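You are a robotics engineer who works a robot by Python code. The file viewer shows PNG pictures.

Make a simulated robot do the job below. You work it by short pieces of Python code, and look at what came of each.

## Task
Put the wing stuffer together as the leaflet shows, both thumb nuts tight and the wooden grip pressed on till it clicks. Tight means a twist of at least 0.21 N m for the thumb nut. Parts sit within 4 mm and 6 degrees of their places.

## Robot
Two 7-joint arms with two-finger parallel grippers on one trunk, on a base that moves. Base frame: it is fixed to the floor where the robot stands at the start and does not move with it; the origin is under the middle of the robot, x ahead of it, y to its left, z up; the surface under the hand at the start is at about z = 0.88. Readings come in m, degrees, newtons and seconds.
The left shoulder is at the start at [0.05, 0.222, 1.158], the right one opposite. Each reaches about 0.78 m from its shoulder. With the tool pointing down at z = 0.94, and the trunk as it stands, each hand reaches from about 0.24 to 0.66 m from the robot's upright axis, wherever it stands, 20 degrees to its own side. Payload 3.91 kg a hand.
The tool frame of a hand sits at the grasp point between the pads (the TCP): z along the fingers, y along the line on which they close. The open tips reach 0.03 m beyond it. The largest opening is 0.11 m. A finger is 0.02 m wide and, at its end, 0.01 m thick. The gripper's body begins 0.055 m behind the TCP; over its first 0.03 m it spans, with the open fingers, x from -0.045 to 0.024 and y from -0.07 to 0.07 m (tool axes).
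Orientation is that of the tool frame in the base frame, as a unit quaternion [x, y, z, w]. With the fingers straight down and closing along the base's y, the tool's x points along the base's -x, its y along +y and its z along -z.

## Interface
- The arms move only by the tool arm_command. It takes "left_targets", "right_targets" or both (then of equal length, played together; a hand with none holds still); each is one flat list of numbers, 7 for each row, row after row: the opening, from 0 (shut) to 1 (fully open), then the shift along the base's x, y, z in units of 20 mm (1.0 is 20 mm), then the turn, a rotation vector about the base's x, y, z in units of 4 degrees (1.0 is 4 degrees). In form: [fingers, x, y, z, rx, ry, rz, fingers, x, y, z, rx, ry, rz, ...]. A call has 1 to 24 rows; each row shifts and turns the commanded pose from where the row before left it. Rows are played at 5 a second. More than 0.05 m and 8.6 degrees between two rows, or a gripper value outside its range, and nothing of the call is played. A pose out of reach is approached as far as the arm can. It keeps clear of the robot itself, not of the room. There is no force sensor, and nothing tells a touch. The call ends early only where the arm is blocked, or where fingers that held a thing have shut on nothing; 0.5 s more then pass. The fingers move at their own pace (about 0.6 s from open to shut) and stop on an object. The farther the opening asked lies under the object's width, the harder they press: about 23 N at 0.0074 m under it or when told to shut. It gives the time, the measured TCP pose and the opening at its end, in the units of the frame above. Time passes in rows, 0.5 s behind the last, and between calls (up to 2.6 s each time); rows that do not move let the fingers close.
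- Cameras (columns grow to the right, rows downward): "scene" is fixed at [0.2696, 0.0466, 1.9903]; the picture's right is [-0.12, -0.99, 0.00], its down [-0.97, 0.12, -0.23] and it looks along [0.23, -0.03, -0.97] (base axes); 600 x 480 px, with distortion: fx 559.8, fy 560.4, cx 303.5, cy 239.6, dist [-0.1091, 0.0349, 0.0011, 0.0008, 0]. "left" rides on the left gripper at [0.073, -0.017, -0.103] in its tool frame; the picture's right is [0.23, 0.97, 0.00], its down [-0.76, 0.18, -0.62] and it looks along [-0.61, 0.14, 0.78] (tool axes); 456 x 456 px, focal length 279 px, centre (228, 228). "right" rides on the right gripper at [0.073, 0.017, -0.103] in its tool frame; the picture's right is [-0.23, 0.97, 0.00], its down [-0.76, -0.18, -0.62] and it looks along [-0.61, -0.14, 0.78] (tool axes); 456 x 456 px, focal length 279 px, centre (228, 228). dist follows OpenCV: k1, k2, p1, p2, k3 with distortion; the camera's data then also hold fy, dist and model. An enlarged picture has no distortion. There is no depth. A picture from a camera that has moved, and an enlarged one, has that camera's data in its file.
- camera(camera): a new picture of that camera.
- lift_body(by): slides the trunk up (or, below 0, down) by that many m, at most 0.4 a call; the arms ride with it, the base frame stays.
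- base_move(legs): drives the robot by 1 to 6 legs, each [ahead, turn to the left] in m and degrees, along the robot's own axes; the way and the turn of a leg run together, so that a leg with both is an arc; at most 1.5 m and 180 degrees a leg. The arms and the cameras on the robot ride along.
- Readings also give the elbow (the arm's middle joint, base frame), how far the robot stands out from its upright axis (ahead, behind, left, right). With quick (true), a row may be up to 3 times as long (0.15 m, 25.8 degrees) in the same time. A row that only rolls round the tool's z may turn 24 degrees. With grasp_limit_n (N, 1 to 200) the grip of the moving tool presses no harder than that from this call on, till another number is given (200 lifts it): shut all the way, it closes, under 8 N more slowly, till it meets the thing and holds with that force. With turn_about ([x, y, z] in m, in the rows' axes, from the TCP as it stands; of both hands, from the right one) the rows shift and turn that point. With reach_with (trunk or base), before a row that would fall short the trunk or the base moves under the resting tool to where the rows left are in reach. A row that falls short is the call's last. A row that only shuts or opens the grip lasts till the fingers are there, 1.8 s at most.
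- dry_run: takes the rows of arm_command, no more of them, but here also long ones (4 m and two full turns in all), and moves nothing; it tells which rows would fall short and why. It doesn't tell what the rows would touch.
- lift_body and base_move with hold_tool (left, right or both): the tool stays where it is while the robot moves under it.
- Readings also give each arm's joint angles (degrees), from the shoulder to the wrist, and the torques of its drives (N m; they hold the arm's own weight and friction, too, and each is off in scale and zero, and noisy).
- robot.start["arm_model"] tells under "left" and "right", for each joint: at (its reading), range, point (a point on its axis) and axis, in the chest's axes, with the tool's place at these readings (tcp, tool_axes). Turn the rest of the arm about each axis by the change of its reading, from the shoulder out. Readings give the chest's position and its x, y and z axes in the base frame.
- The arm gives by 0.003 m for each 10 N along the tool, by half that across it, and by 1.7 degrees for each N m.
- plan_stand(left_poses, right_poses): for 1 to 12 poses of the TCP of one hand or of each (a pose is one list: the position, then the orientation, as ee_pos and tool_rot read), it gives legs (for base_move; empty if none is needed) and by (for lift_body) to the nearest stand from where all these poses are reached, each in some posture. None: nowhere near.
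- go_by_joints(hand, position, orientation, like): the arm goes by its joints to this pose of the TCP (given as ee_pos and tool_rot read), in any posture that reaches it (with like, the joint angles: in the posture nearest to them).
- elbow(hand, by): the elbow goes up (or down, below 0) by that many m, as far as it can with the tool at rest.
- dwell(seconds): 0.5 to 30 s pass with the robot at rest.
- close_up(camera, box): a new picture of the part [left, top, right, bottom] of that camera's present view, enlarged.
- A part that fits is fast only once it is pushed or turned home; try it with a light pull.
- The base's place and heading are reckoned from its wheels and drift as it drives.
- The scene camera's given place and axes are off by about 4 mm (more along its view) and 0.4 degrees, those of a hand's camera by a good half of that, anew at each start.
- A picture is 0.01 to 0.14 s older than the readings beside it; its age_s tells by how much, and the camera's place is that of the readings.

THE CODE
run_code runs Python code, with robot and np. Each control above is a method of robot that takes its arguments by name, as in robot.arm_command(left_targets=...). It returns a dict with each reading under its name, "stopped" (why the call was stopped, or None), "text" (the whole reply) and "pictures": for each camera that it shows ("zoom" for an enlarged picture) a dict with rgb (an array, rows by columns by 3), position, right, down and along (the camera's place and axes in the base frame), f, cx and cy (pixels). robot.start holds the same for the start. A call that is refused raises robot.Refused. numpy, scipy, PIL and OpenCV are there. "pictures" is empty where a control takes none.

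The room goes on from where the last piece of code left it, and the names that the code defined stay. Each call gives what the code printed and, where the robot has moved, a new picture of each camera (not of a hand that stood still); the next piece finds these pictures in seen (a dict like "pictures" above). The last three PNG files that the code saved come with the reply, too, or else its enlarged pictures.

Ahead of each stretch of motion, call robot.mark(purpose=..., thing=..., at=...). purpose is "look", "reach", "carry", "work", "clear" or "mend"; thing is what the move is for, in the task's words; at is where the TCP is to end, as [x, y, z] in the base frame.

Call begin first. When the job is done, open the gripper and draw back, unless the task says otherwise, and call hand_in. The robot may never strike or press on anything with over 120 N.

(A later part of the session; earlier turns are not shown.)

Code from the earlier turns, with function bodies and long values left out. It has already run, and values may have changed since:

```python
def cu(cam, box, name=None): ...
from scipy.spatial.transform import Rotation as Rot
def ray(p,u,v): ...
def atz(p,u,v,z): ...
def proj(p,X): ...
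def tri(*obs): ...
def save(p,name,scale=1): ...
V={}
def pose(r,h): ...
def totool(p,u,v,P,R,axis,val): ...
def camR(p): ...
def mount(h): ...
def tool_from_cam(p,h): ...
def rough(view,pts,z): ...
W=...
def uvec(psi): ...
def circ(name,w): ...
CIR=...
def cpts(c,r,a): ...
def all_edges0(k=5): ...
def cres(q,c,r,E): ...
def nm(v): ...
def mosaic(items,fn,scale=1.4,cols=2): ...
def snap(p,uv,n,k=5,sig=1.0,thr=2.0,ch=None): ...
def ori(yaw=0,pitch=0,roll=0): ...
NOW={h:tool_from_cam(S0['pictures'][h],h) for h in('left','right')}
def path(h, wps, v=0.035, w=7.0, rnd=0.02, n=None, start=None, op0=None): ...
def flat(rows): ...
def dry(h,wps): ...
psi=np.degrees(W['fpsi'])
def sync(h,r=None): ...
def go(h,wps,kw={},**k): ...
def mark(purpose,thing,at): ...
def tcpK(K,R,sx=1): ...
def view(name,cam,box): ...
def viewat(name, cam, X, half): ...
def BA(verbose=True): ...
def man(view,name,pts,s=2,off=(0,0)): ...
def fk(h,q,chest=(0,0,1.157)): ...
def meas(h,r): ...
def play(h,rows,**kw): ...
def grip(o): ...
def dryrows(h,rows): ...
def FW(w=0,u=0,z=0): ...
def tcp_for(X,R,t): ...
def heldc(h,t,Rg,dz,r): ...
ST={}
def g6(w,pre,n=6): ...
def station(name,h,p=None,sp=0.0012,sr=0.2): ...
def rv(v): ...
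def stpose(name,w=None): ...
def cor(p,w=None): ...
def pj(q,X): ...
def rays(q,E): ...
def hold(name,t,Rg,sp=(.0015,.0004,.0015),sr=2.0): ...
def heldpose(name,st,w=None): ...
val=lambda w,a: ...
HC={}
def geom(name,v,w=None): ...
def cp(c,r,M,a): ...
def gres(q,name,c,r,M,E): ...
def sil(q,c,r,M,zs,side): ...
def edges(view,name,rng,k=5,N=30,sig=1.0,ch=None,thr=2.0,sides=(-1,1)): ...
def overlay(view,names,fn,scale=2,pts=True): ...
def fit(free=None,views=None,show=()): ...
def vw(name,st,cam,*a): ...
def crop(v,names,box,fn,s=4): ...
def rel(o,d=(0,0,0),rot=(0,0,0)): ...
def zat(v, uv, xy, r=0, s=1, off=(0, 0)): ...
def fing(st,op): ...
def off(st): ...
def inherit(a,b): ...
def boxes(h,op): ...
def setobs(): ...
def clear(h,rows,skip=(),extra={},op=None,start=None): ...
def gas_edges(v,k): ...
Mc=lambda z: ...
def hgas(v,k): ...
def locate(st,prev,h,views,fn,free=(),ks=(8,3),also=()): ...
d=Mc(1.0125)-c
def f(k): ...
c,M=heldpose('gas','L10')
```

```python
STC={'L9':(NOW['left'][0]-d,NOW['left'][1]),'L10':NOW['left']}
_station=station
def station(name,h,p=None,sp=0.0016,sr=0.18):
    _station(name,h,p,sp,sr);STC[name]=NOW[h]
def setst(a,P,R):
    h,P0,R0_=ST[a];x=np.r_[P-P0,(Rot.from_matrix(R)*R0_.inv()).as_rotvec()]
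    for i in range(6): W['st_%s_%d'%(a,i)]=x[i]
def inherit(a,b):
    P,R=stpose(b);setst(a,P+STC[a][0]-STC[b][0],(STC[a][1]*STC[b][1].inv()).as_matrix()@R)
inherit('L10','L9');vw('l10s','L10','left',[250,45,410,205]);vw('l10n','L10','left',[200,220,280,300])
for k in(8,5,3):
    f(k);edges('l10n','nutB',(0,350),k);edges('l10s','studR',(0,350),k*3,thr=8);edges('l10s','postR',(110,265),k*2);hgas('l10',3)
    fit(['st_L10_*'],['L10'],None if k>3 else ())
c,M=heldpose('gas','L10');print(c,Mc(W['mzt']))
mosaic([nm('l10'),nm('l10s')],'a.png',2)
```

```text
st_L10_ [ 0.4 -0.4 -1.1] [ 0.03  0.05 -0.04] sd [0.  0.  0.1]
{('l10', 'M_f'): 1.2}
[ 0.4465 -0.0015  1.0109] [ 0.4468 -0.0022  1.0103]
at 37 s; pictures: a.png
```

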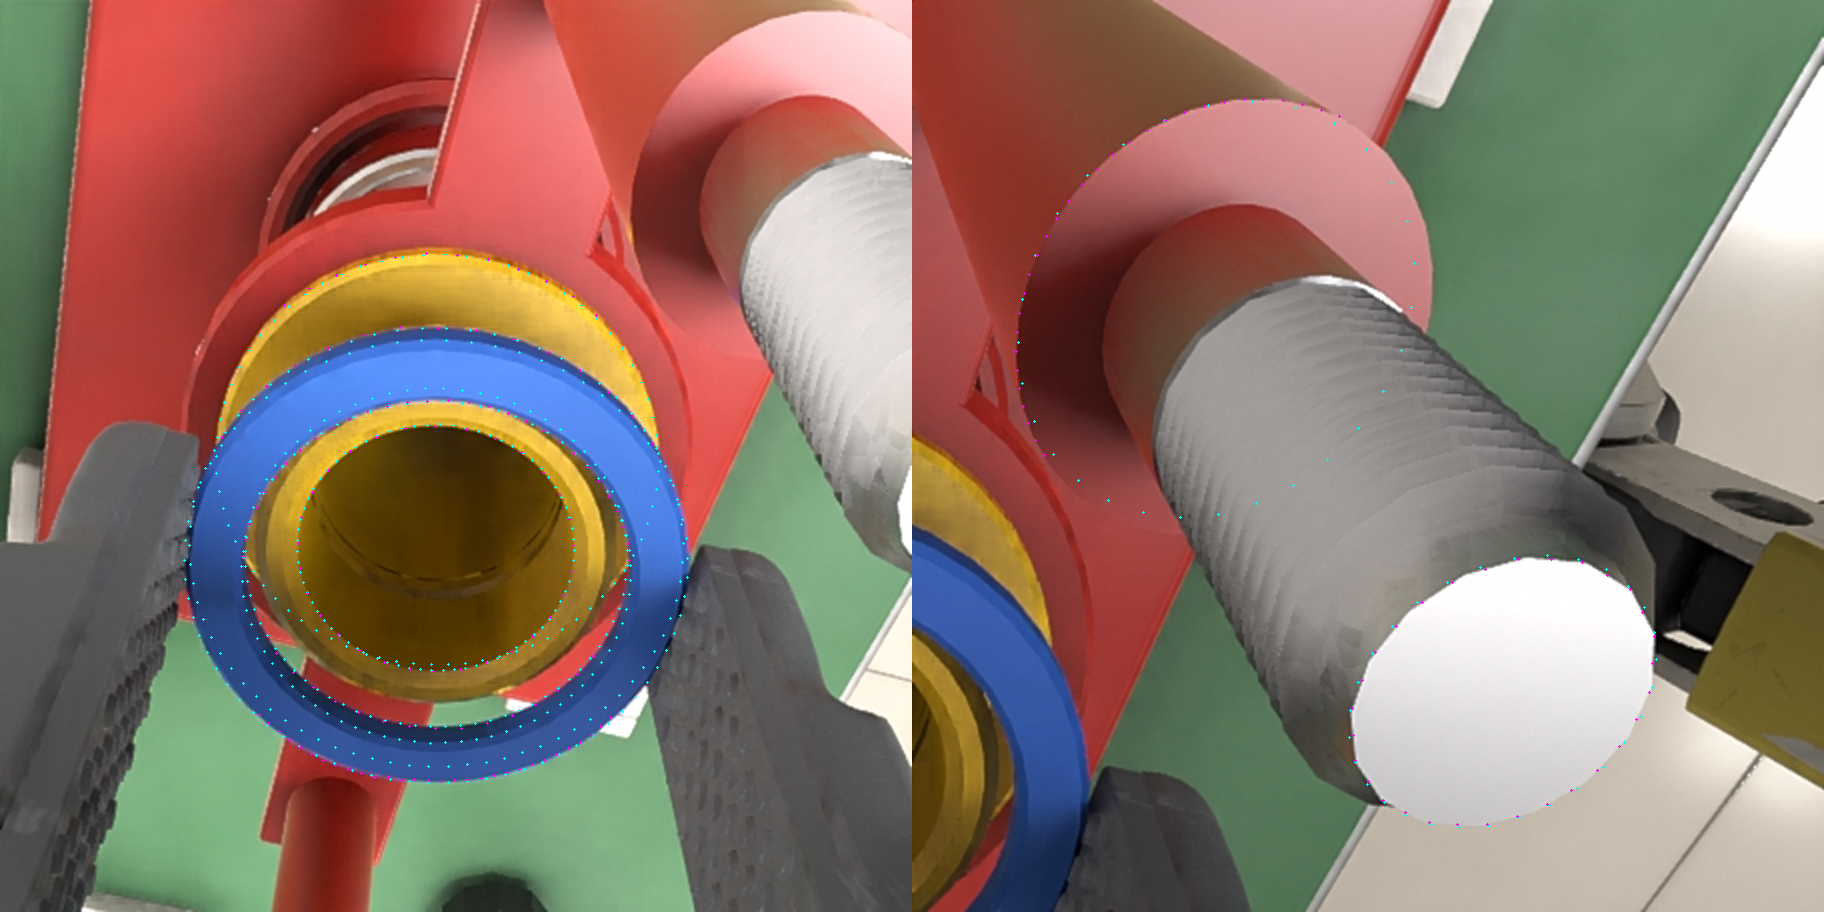

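```python
d=Mc(0.9918)-c
r=play('left',[rel(0.045,[d[0],d[1]*.8,-0.002]),rel(0.045,[0,0,-0.006]),rel(0.045,[0,0,-0.007]),rel(0.045,[0,0,d[2]+0.015])])
def f(k):
    edges('l11','M_i',(0,350),k);edges('l11p','disc',[(50,310)],k);edges('l11n','nutB',(0,350),k)
locate('L11','L10','left',{'l11':('left',[130,90,330,290]),'l11p':('left',[0,50,140,190]),'l11n':('left',[200,235,280,315])},f,ks=(9,5,3))
c,M=heldpose('gas','L11');print(c,Mc(W['mzf']))
overlay('l11',['Hg_o','M_i','M_f'],'a.png',2)
```

```text
left rows 4 t 37.7 stopped None 
 pos [ 0.4464 -0.0022  1.0236] meas-cmd mm [0.3 0.7 0.7] deg [ 0.12 -0.19 -0.15] open 0.0548 
 q [103.1, 11.9, -96.9, 84.9, -77.1, 87.1, -24.1] tau [13.53, -0.03, 5.58, -1.07, -0.19, -0.07, 0.04] elbow [0.3391, 0.2649, 1.2227] chest z 1.1575

st_L11_ [ 0.4 -0.9 -1.4] [-0.05  0.03  0.02] sd [0.1 0.1 0.1]
{}
[ 0.4476 -0.0023  0.9919] [ 0.4468 -0.0022  0.989 ]
at 38 s; pictures: scene, left, a.png
```

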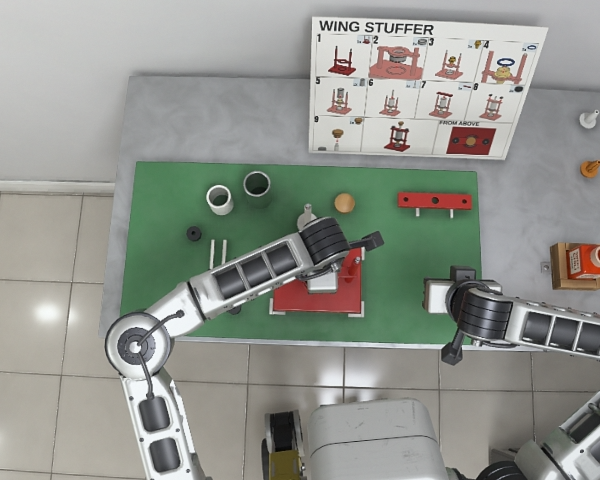

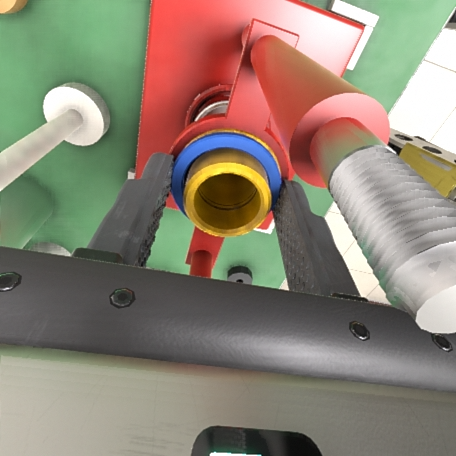

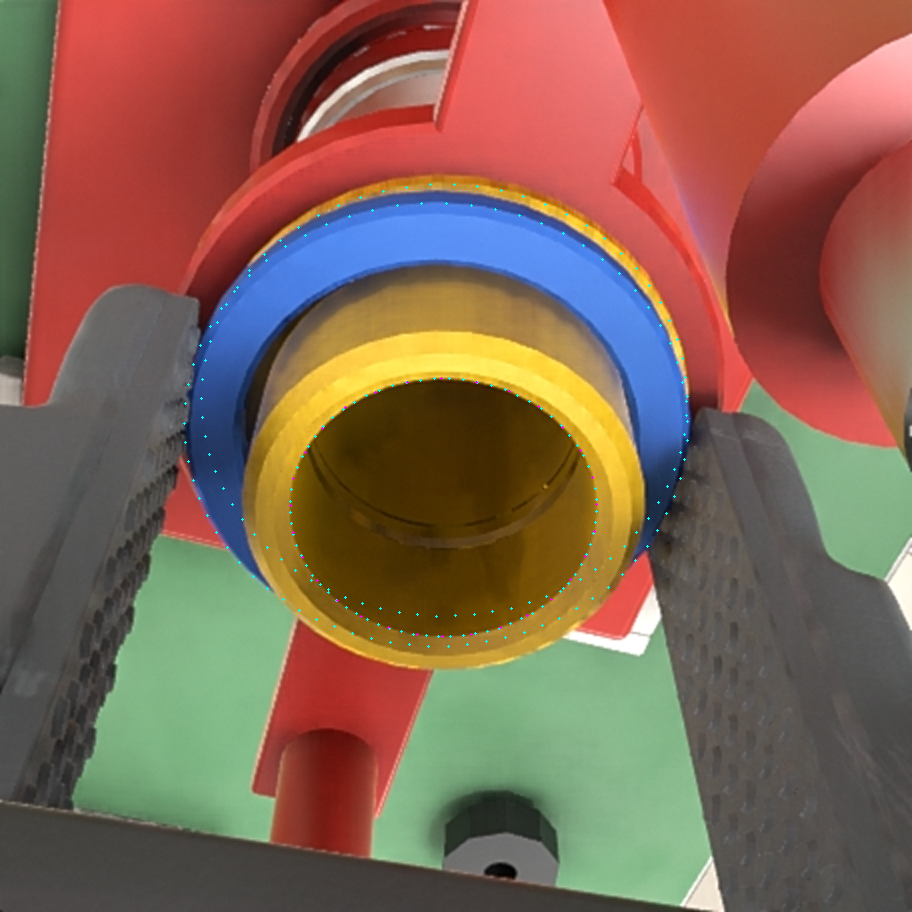

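```python
r=play('left',[rel(0.045,[-0.0006,0,-0.0009])])
mark('clear','gasket',NOW['left'][0]+[0,0,0.13])
r=play('left',grip(0.068),grasp_limit_n=200)
Rb=ori(psi,30,180)
Kb=np.array([W['bx'],W['by'],0.947])
Pb=tcpK(Kb,Rb,-1);P=NOW['left'][0]
rows=path('left',[(P+[0,0,0.125],None,None),(P+[0.07,0.04,0.135],ori(psi,10,125),0.072),(Pb+[-0.004,0,0.06],Rb,0.072)],v=0.03,w=7.5,rnd=0.012)
print(len(rows));clear('left',rows);dryrows('left',rows)
```

```text
left rows 1 t 38.2 stopped None 
 pos [ 0.4465 -0.0011  1.0214] meas-cmd mm [ 1.   1.7 -0.5] deg [ 0.11 -0.19 -0.14] open 0.0548 
 q [103.1, 12.2, -97.0, 85.3, -77.2, 87.0, -23.9] tau [13.86, 0.31, 5.82, -1.13, -0.16, -0.04, -0.01] elbow [0.3356, 0.2641, 1.2241] chest z 1.1575
left rows 1 t 38.8 stopped None 
 pos [ 0.4466 -0.0011  1.0214] meas-cmd mm [ 1.1  1.7 -0.6] deg [ 0.12 -0.17 -0.13] open 0.0679 
 q [103.0, 12.2, -97.0, 85.3, -77.2, 87.0, -24.0] tau [13.9, -0.48, 5.53, -1.5, -0.08, 0.05, 0.02] elbow [0.3356, 0.2641, 1.2241] chest z 1.1575
18
clearance mm: {'postL': (8, 'motor', 0), 'postR': (28, 'body', 0), 'studL': (11, 'motor', 0), 'studR': (9, 'cam', 0), 'barrel': (31, 'f-', 17), 'rod': (26, 'f+', 14), 'collar': (12, 'f-', 0)}
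dry: every row is in reach
at 39 s; pictures: scene, left
```

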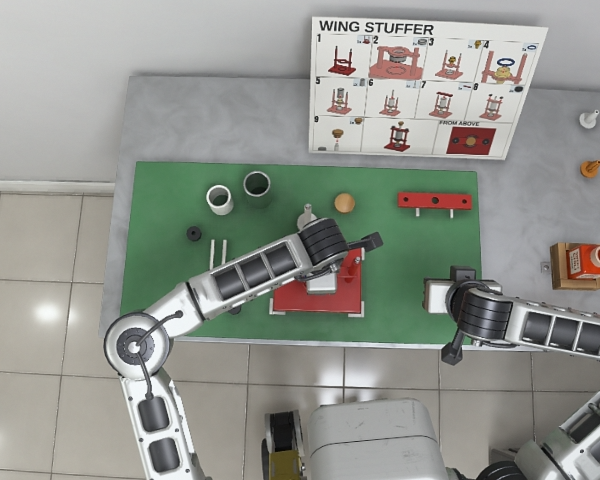

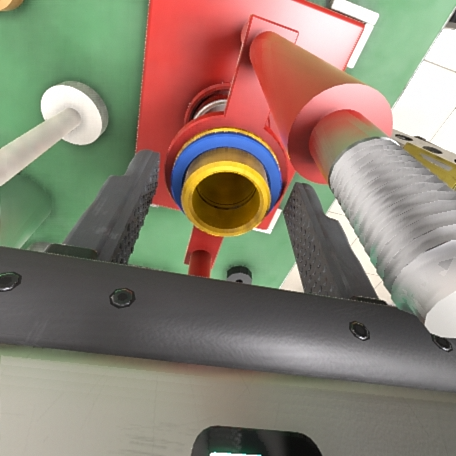

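```python
mark('reach','barrel',Pb)
r=play('left',rows)
station('L12','left');vw('l12','L12','left',[W['bx'],W['by'],0.977],0.04);vw('l12h','L12','left',[W['nx'],W['ny'],0.94],0.04);vw('sl12','L12','scene',FW(0,0,1.0),0.06)
mosaic([('l12',['bar_o','bar_i','bar_i0']),('sl12',['M_i','M_f','studL','studR'])],'a.png',1.6)
```

```text
left rows 18 t 42.8 stopped None 
 pos [0.6195 0.0942 1.0389] meas-cmd mm [-0.9 -0.1  0.7] deg [0.29 0.23 0.03] open 0.0709 
 q [104.9, 21.6, -105.7, 73.7, -95.3, 62.8, 46.7] tau [15.77, -0.54, 5.29, -1.35, -0.62, -0.34, -0.07] elbow [0.3272, 0.3126, 1.2264] chest z 1.1571
at 43 s; pictures: scene, left, a.png
```

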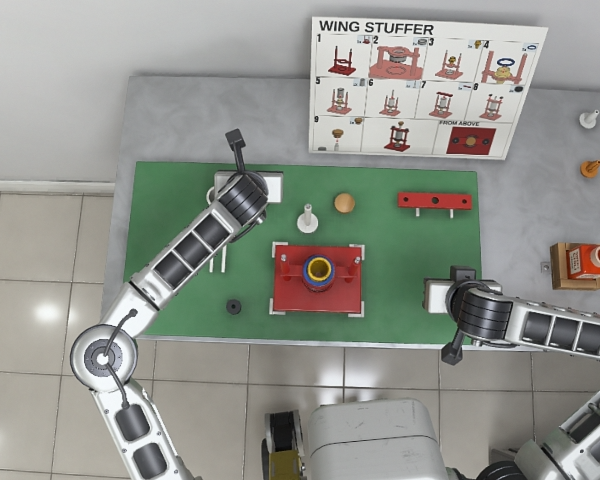

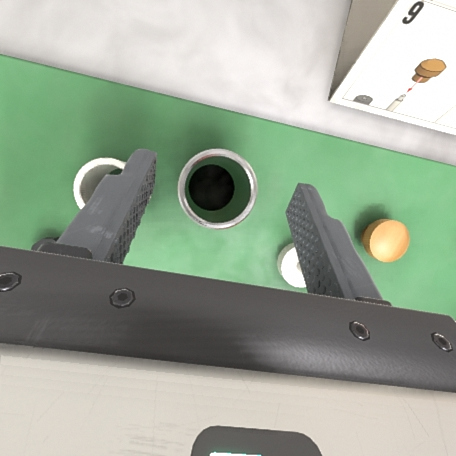

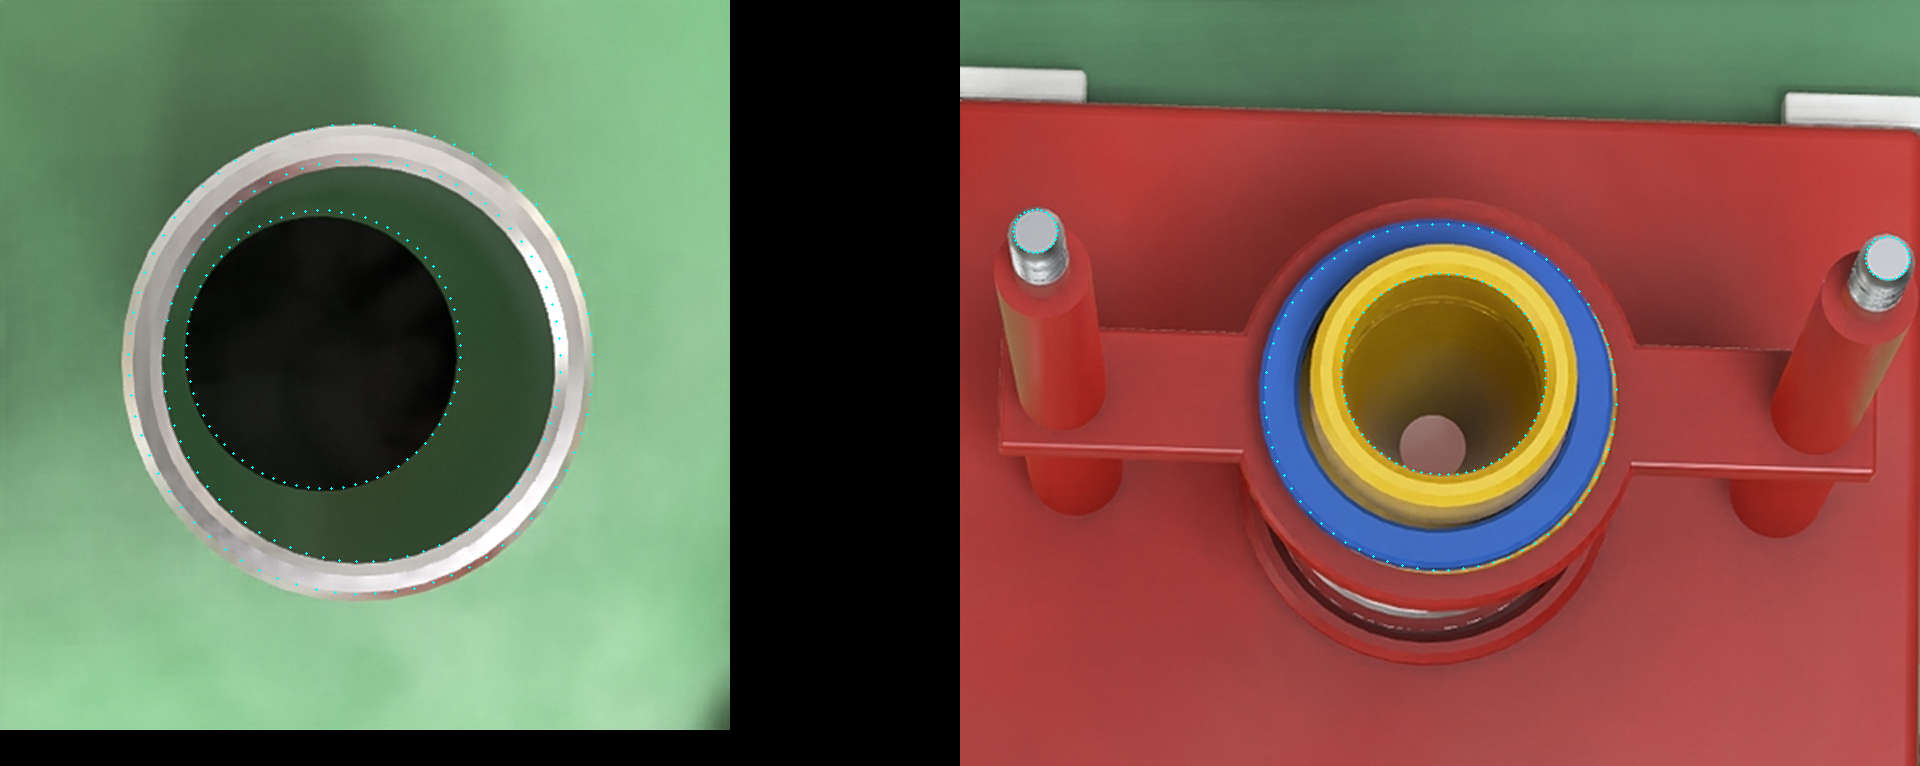

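```python
vw('l12k','L12','left',[W['kx'],W['ky'],W['kz']],0.035)
W['bz0']=W['zm'];CIR['bar_i0']=('b','bz0','bri')
for k in(7,3):
    edges('l12','bar_i',(0,350),k);edges('l12','bar_i0',(0,350),k);edges('l12k','knob',(0,350),k+2);fit(['st_L12_*'],['L12'],None if k>3 else ())
edges('l12','bar_o',(0,350),4);fit(['bro'],['l12'],['bro'])
o=off('L12');print(o)
Kb=np.array([W['bx'],W['by'],0.947]);Pb=tcpK(Kb,Rb,-1)
r=go('left',[(Pb+o,None,0.068)],v=0.016)
def f(k): edges('l13','bar_i',(0,350),k);edges('l13','bar_i0',(0,350),k)
locate('L13','L12','left',{'l13':('left',[W['bx'],W['by'],0.977],0.045)},f)
P,R=stpose('L13');print('true-wanted',P-Pb)
assert np.abs(P-Pb).max()<0.003
r=play('left',grip(0.04))
B0=np.array([W['bx'],W['by'],W['bz0']]);bar_t=R.T@(B0-P);oB=NOW['left'][0]-B0;print(bar_t)
rows=path('left',[(B0+oB+[0,0,0.06],None,None),(FW(0.12,0.08,1.05)+oB,None,None),(FW(0.05,0.002,1.05)+oB,None,None),(Mc(1.04)+oB,None,None),(Mc(1.021)+oB,None,None)],v=0.024,rnd=0.018)
tube={'t%d'%i:(bar_t+Rb.inv().apply([0,0,z])-[.026,.026,.014],bar_t+Rb.inv().apply([0,0,z])+[.026,.026,.014]) for i,z in enumerate([.02,.04,.06,.075])}
print(len(rows));clear('left',rows,skip=['barrel'],extra=tube,op=0.052);dryrows('left',rows)
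```

```text
st_L12_ [ 0.2 -1.   0.1] [ 0.35 -0.23  0.15] sd [0.2 0.1 0.2]
{('l12', 'bar_i0'): 1.2}
bro=0.0260(0.1)
{('l12', 'bar_i0'): 1.2, ('l12', 'bar_o'): 1.3}
[ 0.0007  0.0006 -0.0009]
left rows 6 t 44.4 stopped None 
 pos [0.6264 0.0958 0.9774] meas-cmd mm [1.3 0.9 0.1] deg [ 0.32  0.13 -0.09] open 0.0677 
 q [98.8, 20.7, -108.0, 72.4, -100.1, 57.2, 48.9] tau [16.27, -1.47, 5.38, -1.59, -0.54, -0.33, -0.03] elbow [0.3325, 0.3105, 1.1957] chest z 1.1571

st_L13_ [-2.  -2.1 -0.2] [ 0.01 -0.43 -0.  ] sd [0.2 0.1 0.4]
{('l13', 'bar_i'): 1.2}
true-wanted [ 0.0001  0.0003 -0.0014]
left rows 1 t 45.0 stopped None 
 pos [0.6264 0.0957 0.9775] meas-cmd mm [1.4 0.8 0.2] deg [ 0.35  0.13 -0.1 ] open 0.0516 
 q [98.8, 20.7, -108.0, 72.4, -100.1, 57.2, 48.9] tau [16.18, -0.82, 5.29, -1.07, -0.47, -0.19, 0.02] elbow [0.3296, 0.3088, 1.1955] chest z 1.1571
[-0.0366  0.0009  0.076 ]
17
clearance mm: {'postL': (13, 'f-', 16), 'postR': (13, 'f+', 16), 'studL': (15, 'f-', 14), 'studR': (16, 'f+', 15), 'holder': (18, 'f-', 0), 'rod': (24, 't0', 9), 'collar': (7, 't0', 16)}
dry: every row is in reach
at 45 s; pictures: scene, left, 200_zoom.png, 205_zoom.png
```

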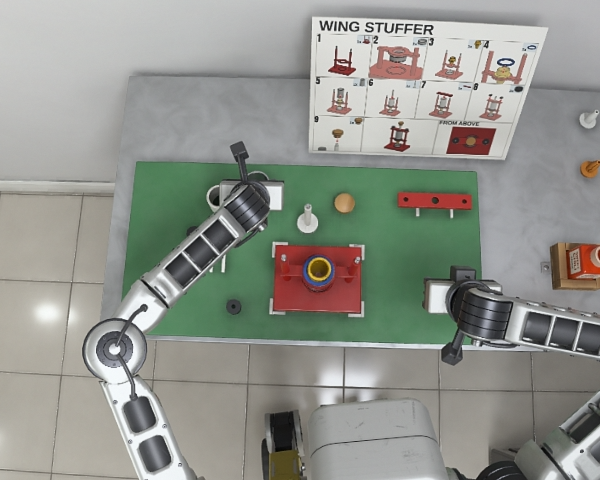

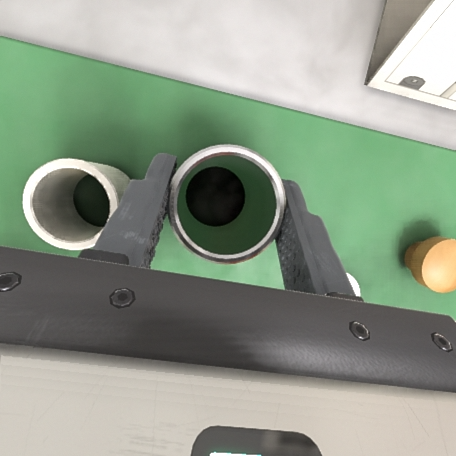

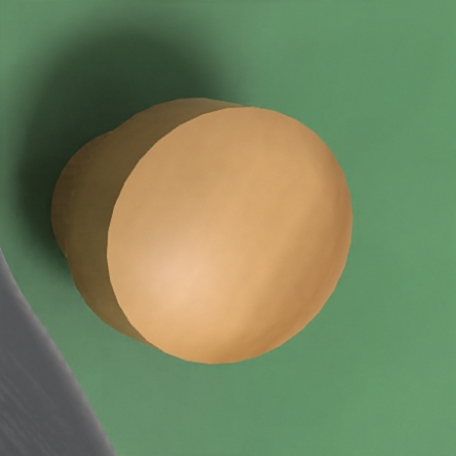

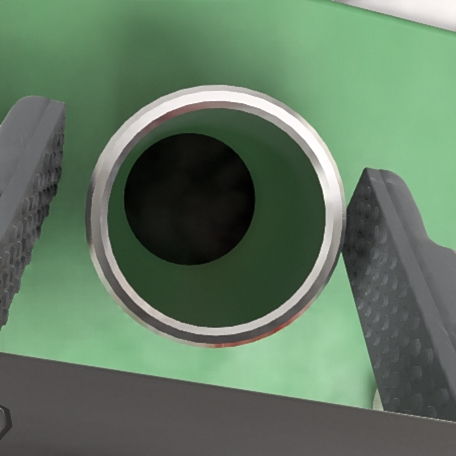

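```python
mark('carry','barrel',Mc(0.996)+oB)
r=play('left',rows)
station('L14','left');inherit('L14','L13');hold('tube',bar_t*[1,0,1],Rb)
W['HbL']=W['bz']-W['bz0']
HC.update(Hb_i=('tube','HbL','bri'),Hb_o=('tube','HbL','bro'),Hb_i0=('tube',0.,'bri'),Hb_o0=('tube',0.,'bro'))
vw('l14','L14','left',[150,125,305,280]);vw('l14w','L14','left',[0,0,456,456]);vw('sl14','L14','scene',FW(0,0,1.03),0.075)
mosaic([('l14',['Hb_i','Hb_i0','M_i']),('l14w',['studL','studR','postL','postR','disc','knob']),('sl14',['Hb_o0','Hb_o'])],'a.png',1.6)
```

```text
left rows 17 t 48.9 stopped None 
 pos [ 0.4418 -0.0004  1.1044] meas-cmd mm [ 1.1  0.3 -1.1] deg [ 0.34  0.25 -0.13] open 0.0518 
 q [120.0, 18.3, -99.8, 106.8, -92.2, 76.5, 80.8] tau [12.72, 0.87, 5.93, -3.08, -0.83, -0.08, -0.03] elbow [0.3016, 0.2945, 1.3015] chest z 1.157
at 49 s; pictures: scene, left, a.png
```

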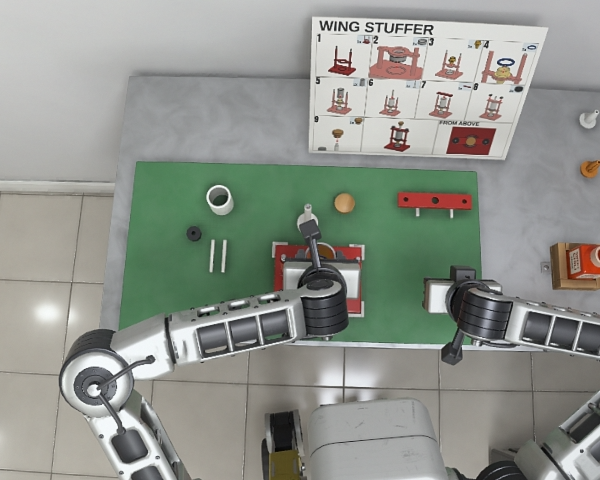

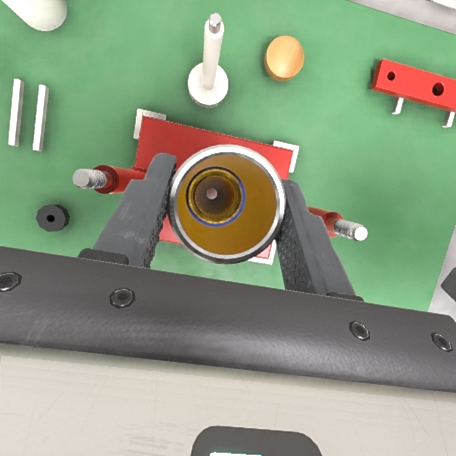

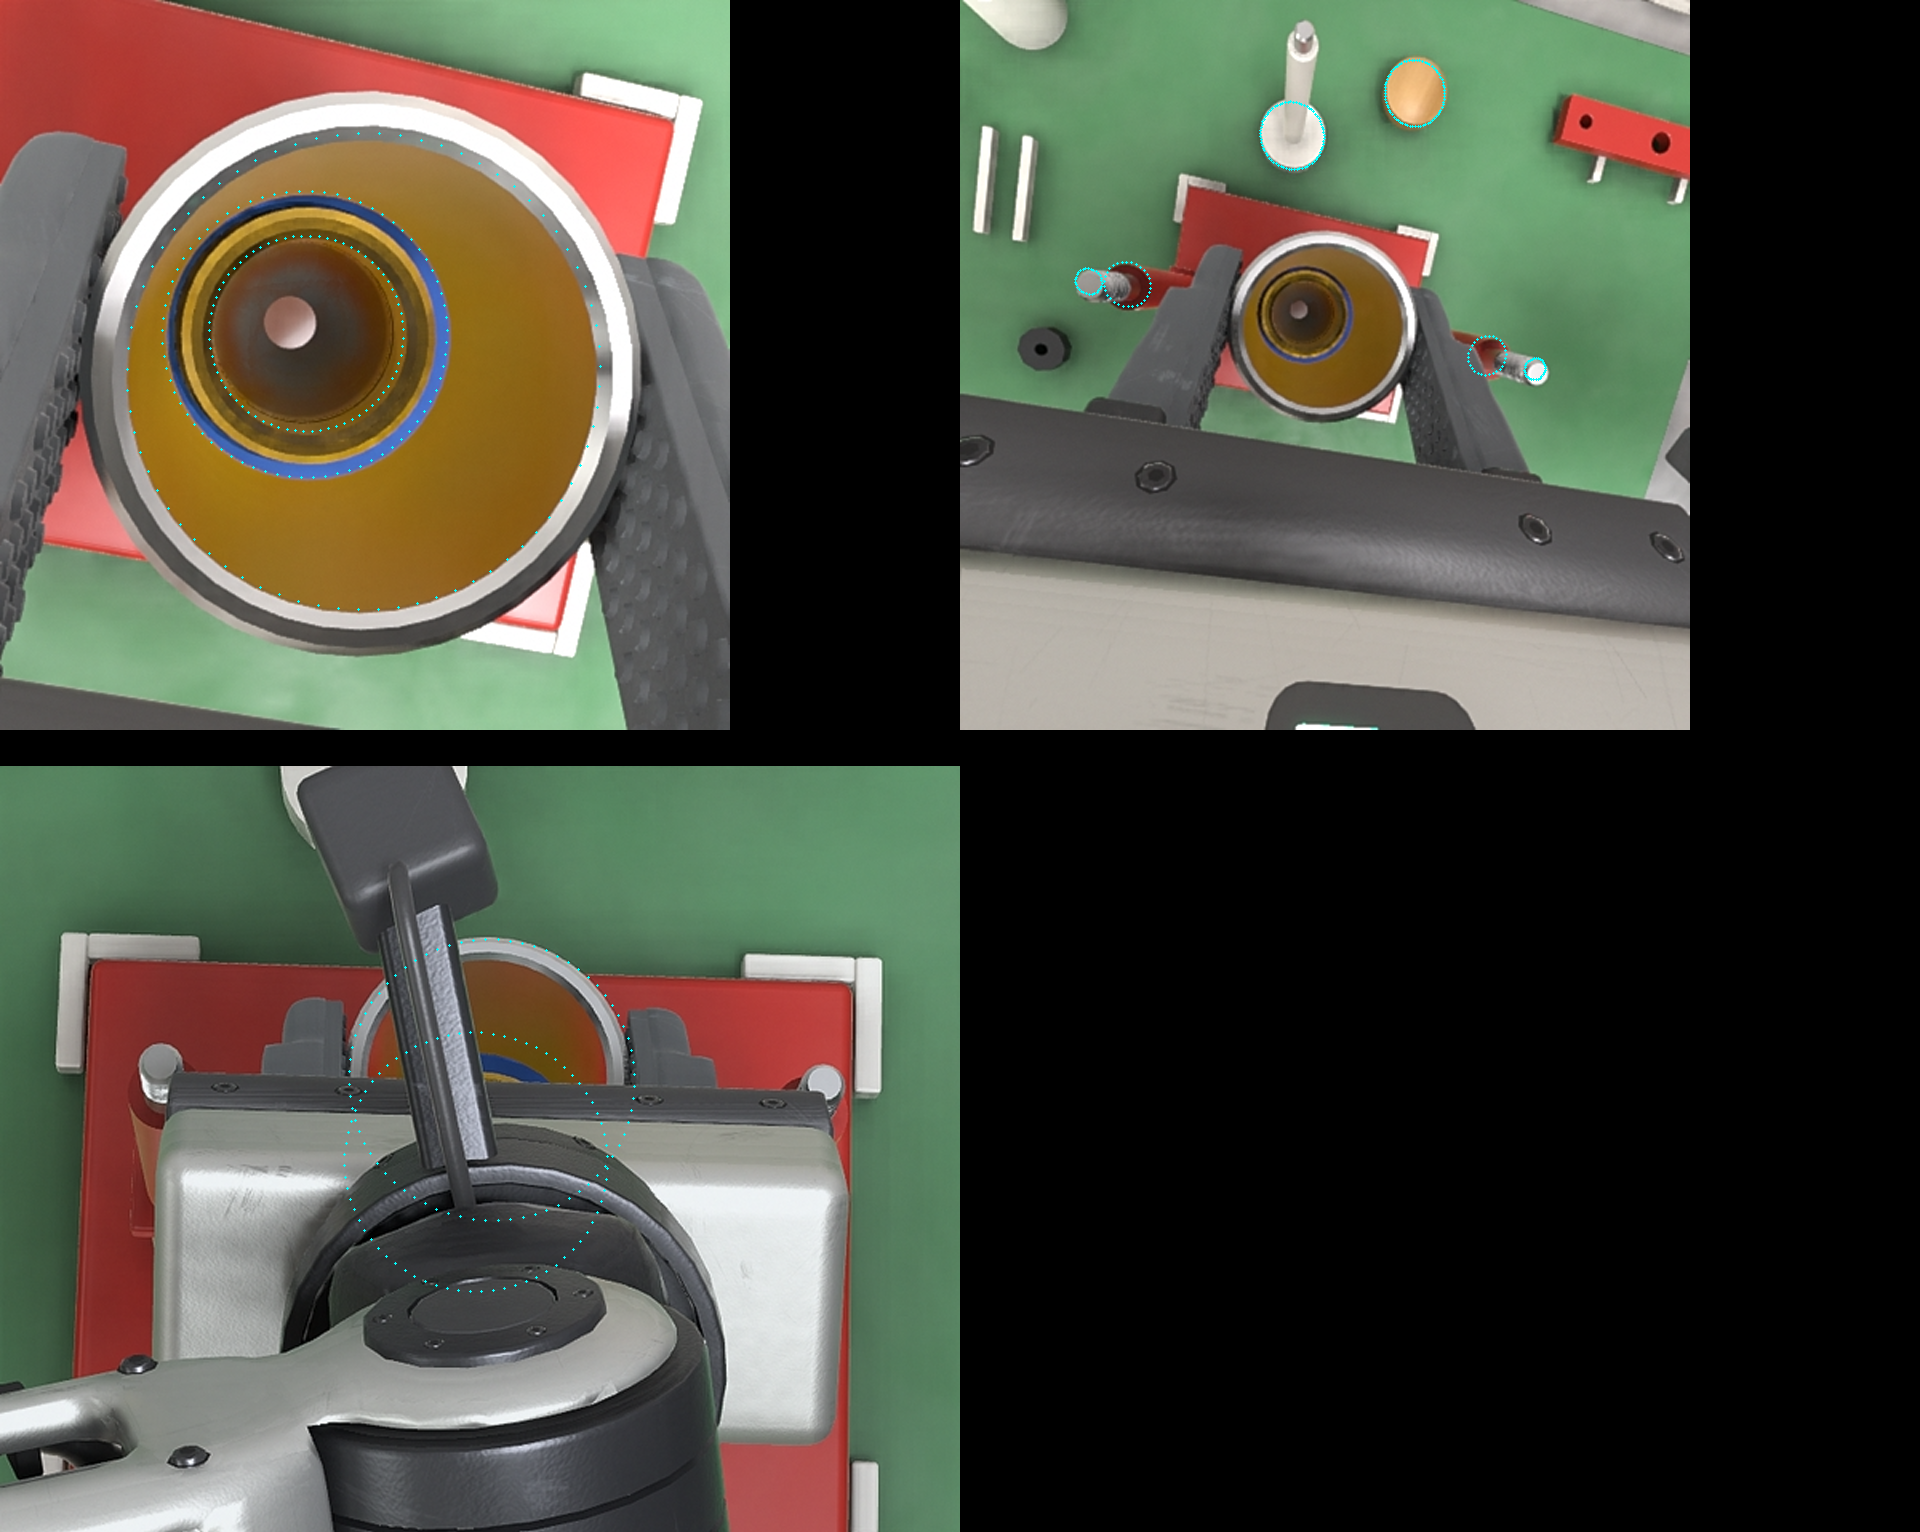

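```python
def studviews(st,h,pre,which='LR'):
    for s in which: vw(pre+s,st,h,FW(0,.06 if s=='L' else -.06,1.1),0.02)
studviews('L14','left','l14');vw('l14p','L14','left',[175,20,315,160]);vw('l14c','L14','left',[177,157,255,235])
for k in(8,4,2.5):
    edges('l14','Hb_i',(0,350),k);edges('l14c','Hb_i0',(0,350),k,ch=(-1,0,1));edges('l14L','studL',(0,350),k);edges('l14R','studR',(0,350),k)
    edges('l14p','disc',(40,320),k);edges('l14p','knob',(0,350),k)
    if k<8: edges('l14c','M_o',(0,350),k+1);edges('sl14','Hb_o',(-60,5),k,12)
    fit(['st_L14_*','h_tube*','HbL'],['L14'],None if k>3 else ['HbL'])
c,M=heldpose('tube','L14');print(c,M[:,2],Mc(W['mzt']))
mosaic([nm('l14'),nm('l14c'),nm('l14L'),nm('l14R')],'a.png',1.4)
```

```text
HbL=0.0858(0.5)
h_tube [-37.5   0.8  76.7] [-1.01  0.46  0.  ] sd [0.2 0.1 0.3]
st_L14_ [-1.9 -0.7  1.5] [ 0.2  -0.25  0.03] sd [0.1 0.1 0.1]
{('l14c', 'M_o'): 1.6}
[ 0.4462 -0.0016  1.0198] [0.0083 0.0077 0.9999] [ 0.4468 -0.0022  1.0103]
at 49 s; pictures: a.png
```

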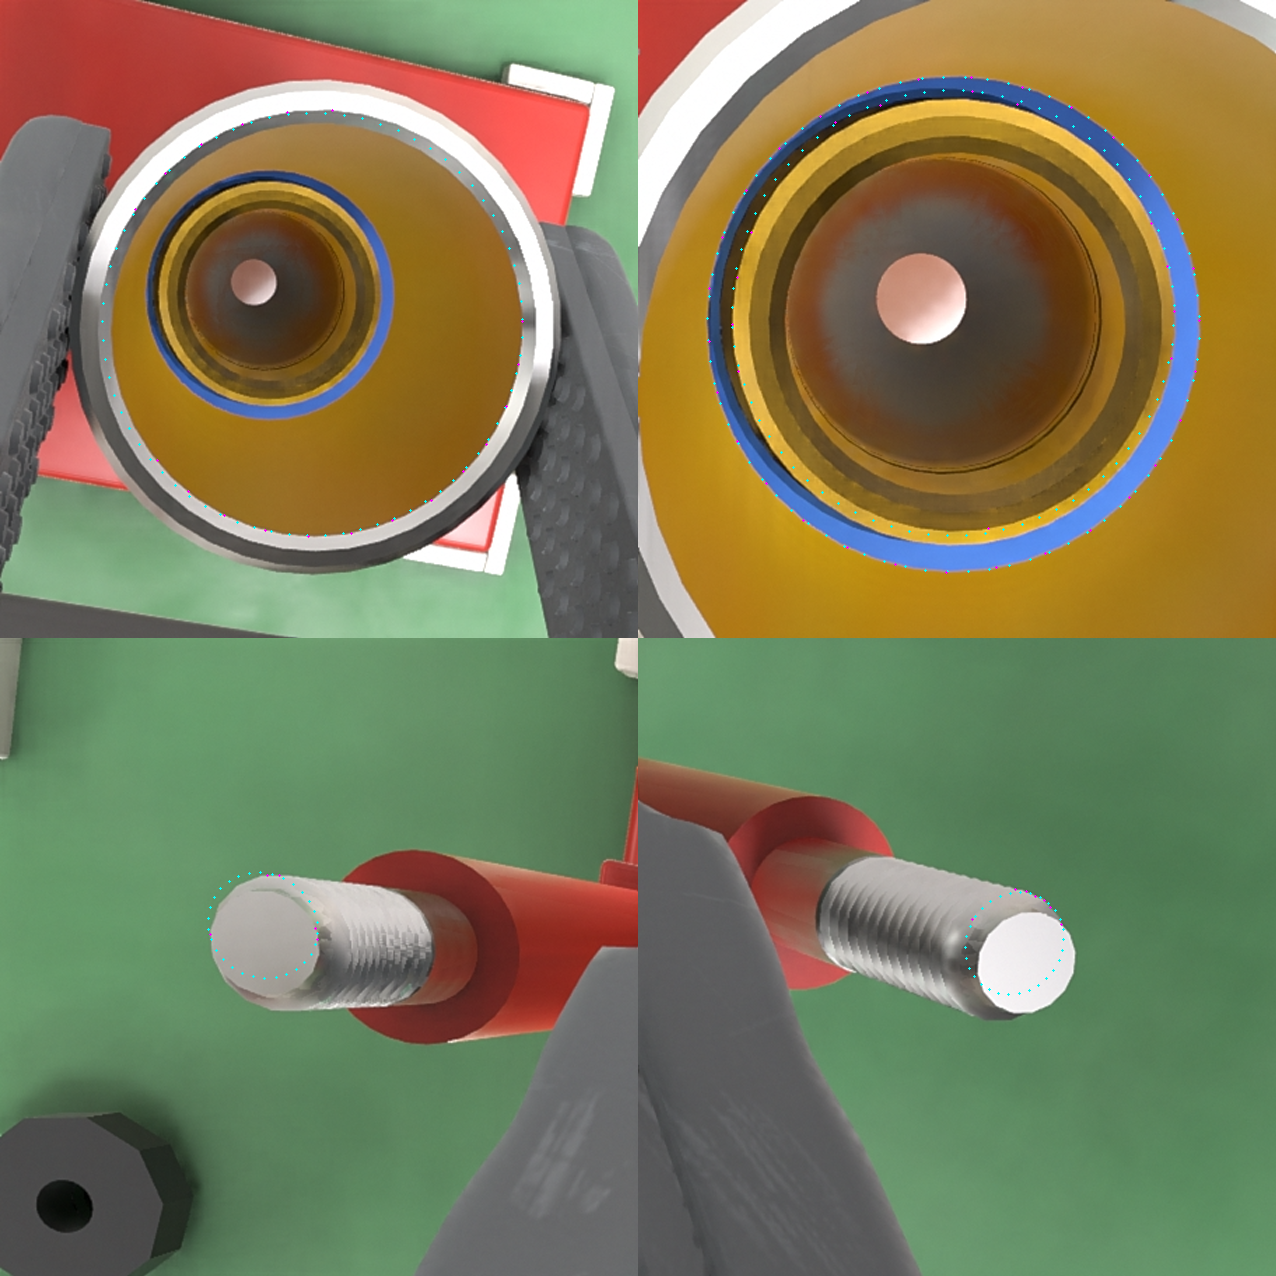

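```python
man('l14L','studL',[(211,943),(263,890),(319,942),(266,996)],1.4,(0,638));man('l14R','studR',[(978,965),(1028,911),(1075,958),(1026,1013)],1.4,(638,638))
man('l14L','postL',[(410,850),(519,950),(425,1044),(480,873),(490,1018)],1.4,(0,638))
man('l14c','M_o',[(733,320),(952,98),(1175,322),(955,545),(797,165),(1110,480)],1.4,(638,0))
man('l14','Hb_i',[(111,328),(318,122),(523,328),(316,536),(171,182),(463,476)],1.4)
fit(['st_L14_*','h_tube*','HbL'],['L14'],None)
k=2.5
edges('l14','Hb_i',(0,350),k);edges('l14L','studL',(0,350),k);edges('l14R','studR',(0,350),k);edges('l14c','M_o',(0,350),k);edges('l14p','disc',(40,320),4);edges('l14p','knob',(0,350),4);edges('sl14','Hb_o',(-60,5),4,12)
fit(['st_L14_*','h_tube*','HbL'],['L14'],['HbL'])
c,M=heldpose('tube','L14');print(c,M[:,2],Mc(W['mzt']))
mosaic([nm('l14'),nm('l14c'),nm('l14L'),nm('l14R')],'a.png',1.2)
```

```text
HbL=0.0834(0.4)
h_tube [-37.4   0.8  76.7] [-0.51  0.03  0.  ] sd [0.2 0.1 0.3]
st_L14_ [-0.9 -0.3  0.6] [-0.   -0.07  0.06] sd [0.  0.  0.1]
{('l14L', 'postL'): 1.7}
[ 0.4469 -0.0015  1.019 ] [0.0038 0.0025 1.    ] [ 0.4468 -0.0022  1.0103]
at 49 s; pictures: a.png
```

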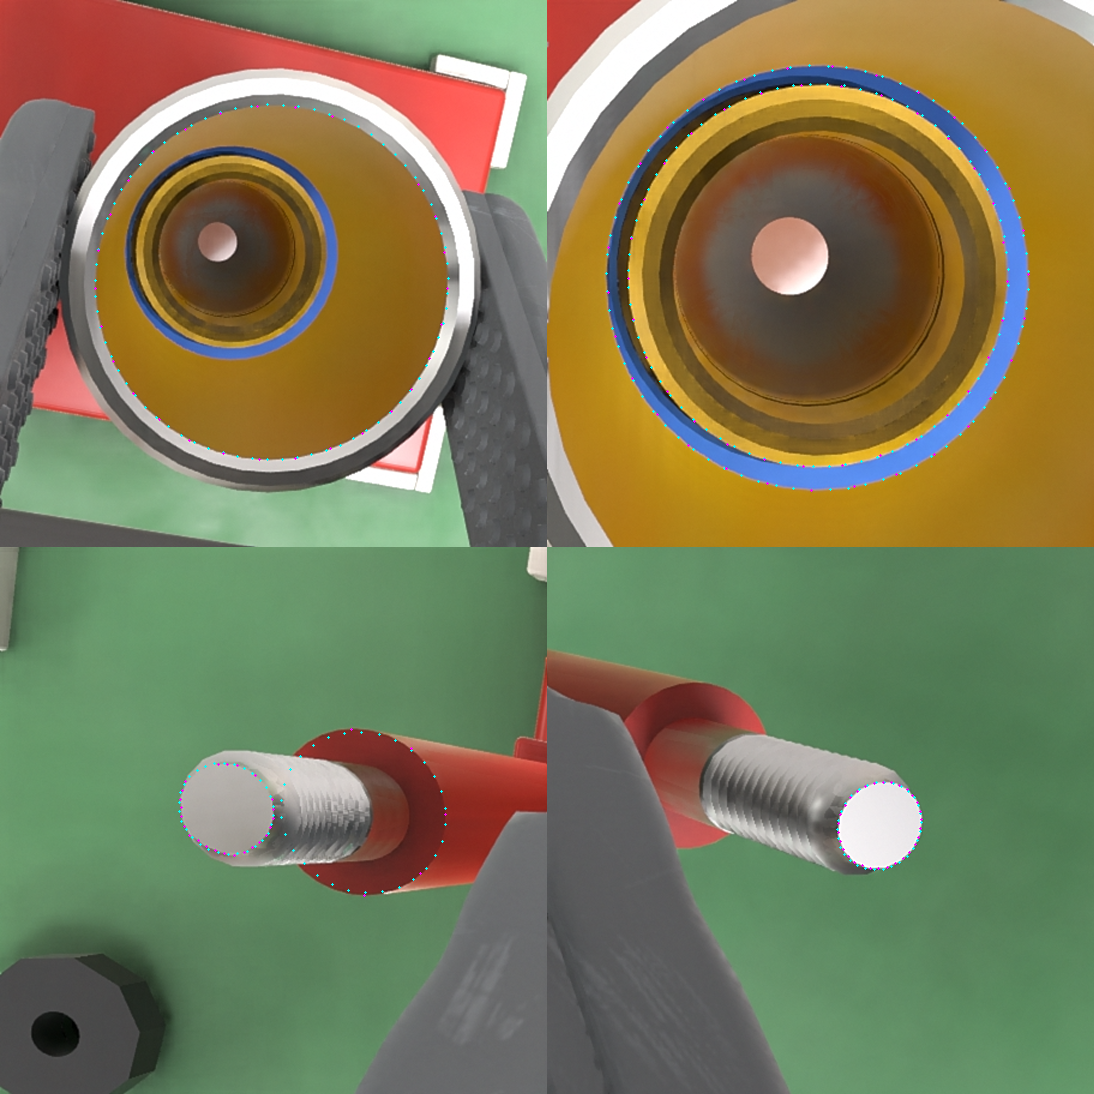

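```python
d=Mc(0.9962)-c
r=play('left',[rel(0.04,[d[0]-0.0002,d[1]*.7,-0.004]),rel(0.04,[0,0,-0.007]),rel(0.04,[0,0,-0.007]),rel(0.04,[0,0,d[2]+0.018])])
def f(k):
    edges('l15L','studL',(0,350),k);edges('l15R','studR',(0,350),k,thr=6);edges('l15p','disc',(40,320),k);edges('l15p','knob',(0,350),k);edges('l15c','Mtip',(0,350),k,thr=8)
W.update(mzo=0.945,mro=0.005);CIR['Mtip']=('m','mzo','mro');man('l14c','Mtip',[(752,256),(790,217),(829,256),(790,295)],1.2,(547,0));fit(['mzo','mro'],['L14'],['mzo','mro'])
locate('L15','L14','left',{'l15L':('left',FW(0,.06,1.1),0.02),'l15R':('left',FW(0,-.06,1.1),0.02),'l15p':('left',[175,10,315,150]),'l15c':('left',[177,157,255,235])},f,ks=(7,4,2.5))
c,M=heldpose('tube','L15');print(c,M[:,2])
mosaic([('l15c',['Hb_i0','M_o']),nm('l15L'),nm('l15R')],'a.png',1.2,3)
```

```text
left rows 4 t 50.1 stopped None 
 pos [ 0.4401 -0.0001  1.0827] meas-cmd mm [-0.2  1.  -0.1] deg [ 0.32  0.2  -0.14] open 0.0518 
 q [118.9, 18.0, -102.4, 108.7, -94.8, 74.0, 83.4] tau [12.14, 0.92, 5.72, -2.78, -0.81, -0.1, -0.03] elbow [0.3034, 0.2959, 1.2932] chest z 1.1573
mzo=0.9460(1.6) mro=0.0054(0.1)
{('l14L', 'postL'): 1.7}

st_L15_ [ 0.7 -1.7 -0.9] [-0.13  0.06  0.12] sd [0.1 0.  0.1]
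{}
[ 0.4456 -0.0023  0.9969] [0.0047 0.005  1.    ]
at 50 s; pictures: scene, left, a.png
```

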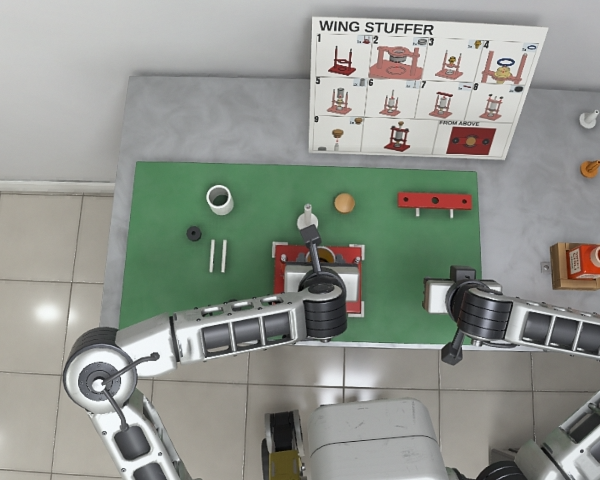

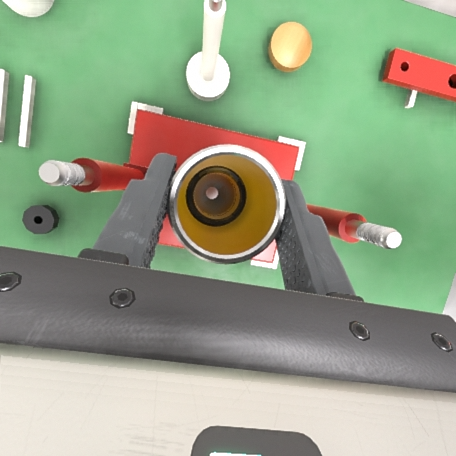

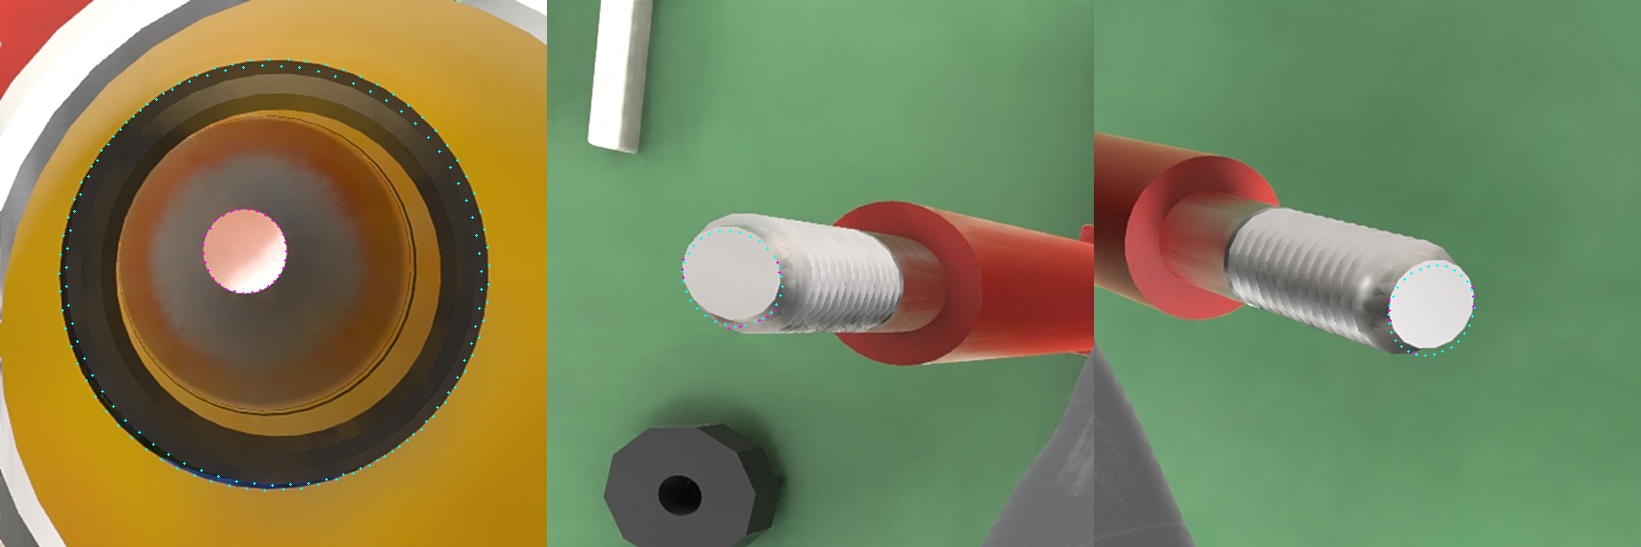

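```python
r=play('left',[rel(0.04,[0.0010,0,-0.0013])])
mark('clear','barrel',[W['ax'],W['ay'],0.97])
r=play('left',grip(0.063))
def onz(v,pts,z,s=1,off=(0,0)):
    q=cor(V[v]);D=rays(q,(np.array(pts,float)-off+.5)/s-.5);return q['position']+D*((z-q['position'][2])/D[:,2])[:,None]
def poly(v,pts,xy,z,s=1,off=(0,0)):
    X=onz(v,pts,z,s,off)[:,:2]-xy;print(v,np.hypot(*X.T).round(4),(np.degrees(np.arctan2(X[:,1],X[:,0]))%36).round(1))
poly('l6n',[(1332,108),(1440,168),(1558,137),(1657,25)],(W['ax'],W['ay']),W['az'],1.7967,(1078,0))
poly('s_ring',[(494,277),(502,234),(536,206),(578,203),(615,224)],(W['ax'],W['ay']),W['az'],1.6)
poly('l9n',[(1104,1295),(1144,1340),(1215,1359),(1289,1346),(1341,1306),(1349,1250),(1310,1204),(1239,1183),(1160,1196)],(W['ex'],W['ey']),W['az'],1.8,(821,821))
```

```text
left rows 1 t 50.6 stopped None 
 pos [ 0.4426 -0.      1.0814] meas-cmd mm [ 1.3  1.1 -0. ] deg [ 0.38  0.28 -0.08] open 0.0518 
 q [118.6, 17.9, -102.6, 108.3, -95.0, 73.9, 83.1] tau [12.49, 0.01, 5.32, -2.75, -0.94, -0.1, 0.01] elbow [0.3047, 0.2961, 1.2939] chest z 1.1573
left rows 1 t 51.2 stopped None 
 pos [ 0.4425 -0.0001  1.0816] meas-cmd mm [1.2 1.  0.2] deg [ 0.32  0.16 -0.09] open 0.0627 
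 q [118.6, 17.9, -102.6, 108.3, -95.0, 73.8, 83.1] tau [12.06, 0.19, 5.38, -2.23, -0.66, -0.03, 0.04] elbow [0.3047, 0.2961, 1.2939] chest z 1.1573
l6n [0.0149 0.0149 0.015  0.0152] [19.4 21.  20.3 19.6]
s_ring [0.0147 0.0156 0.0155 0.015  0.0146] [16.3 16.  17.5 19.7 19.1]
l9n [0.0149 0.0151 0.0151 0.0151 0.0153 0.0152 0.015  0.0149 0.015 ] [21.9 21.8 22.  21.9 21.4 22.  21.  20.2 20.9]
at 51 s; pictures: scene, left
```

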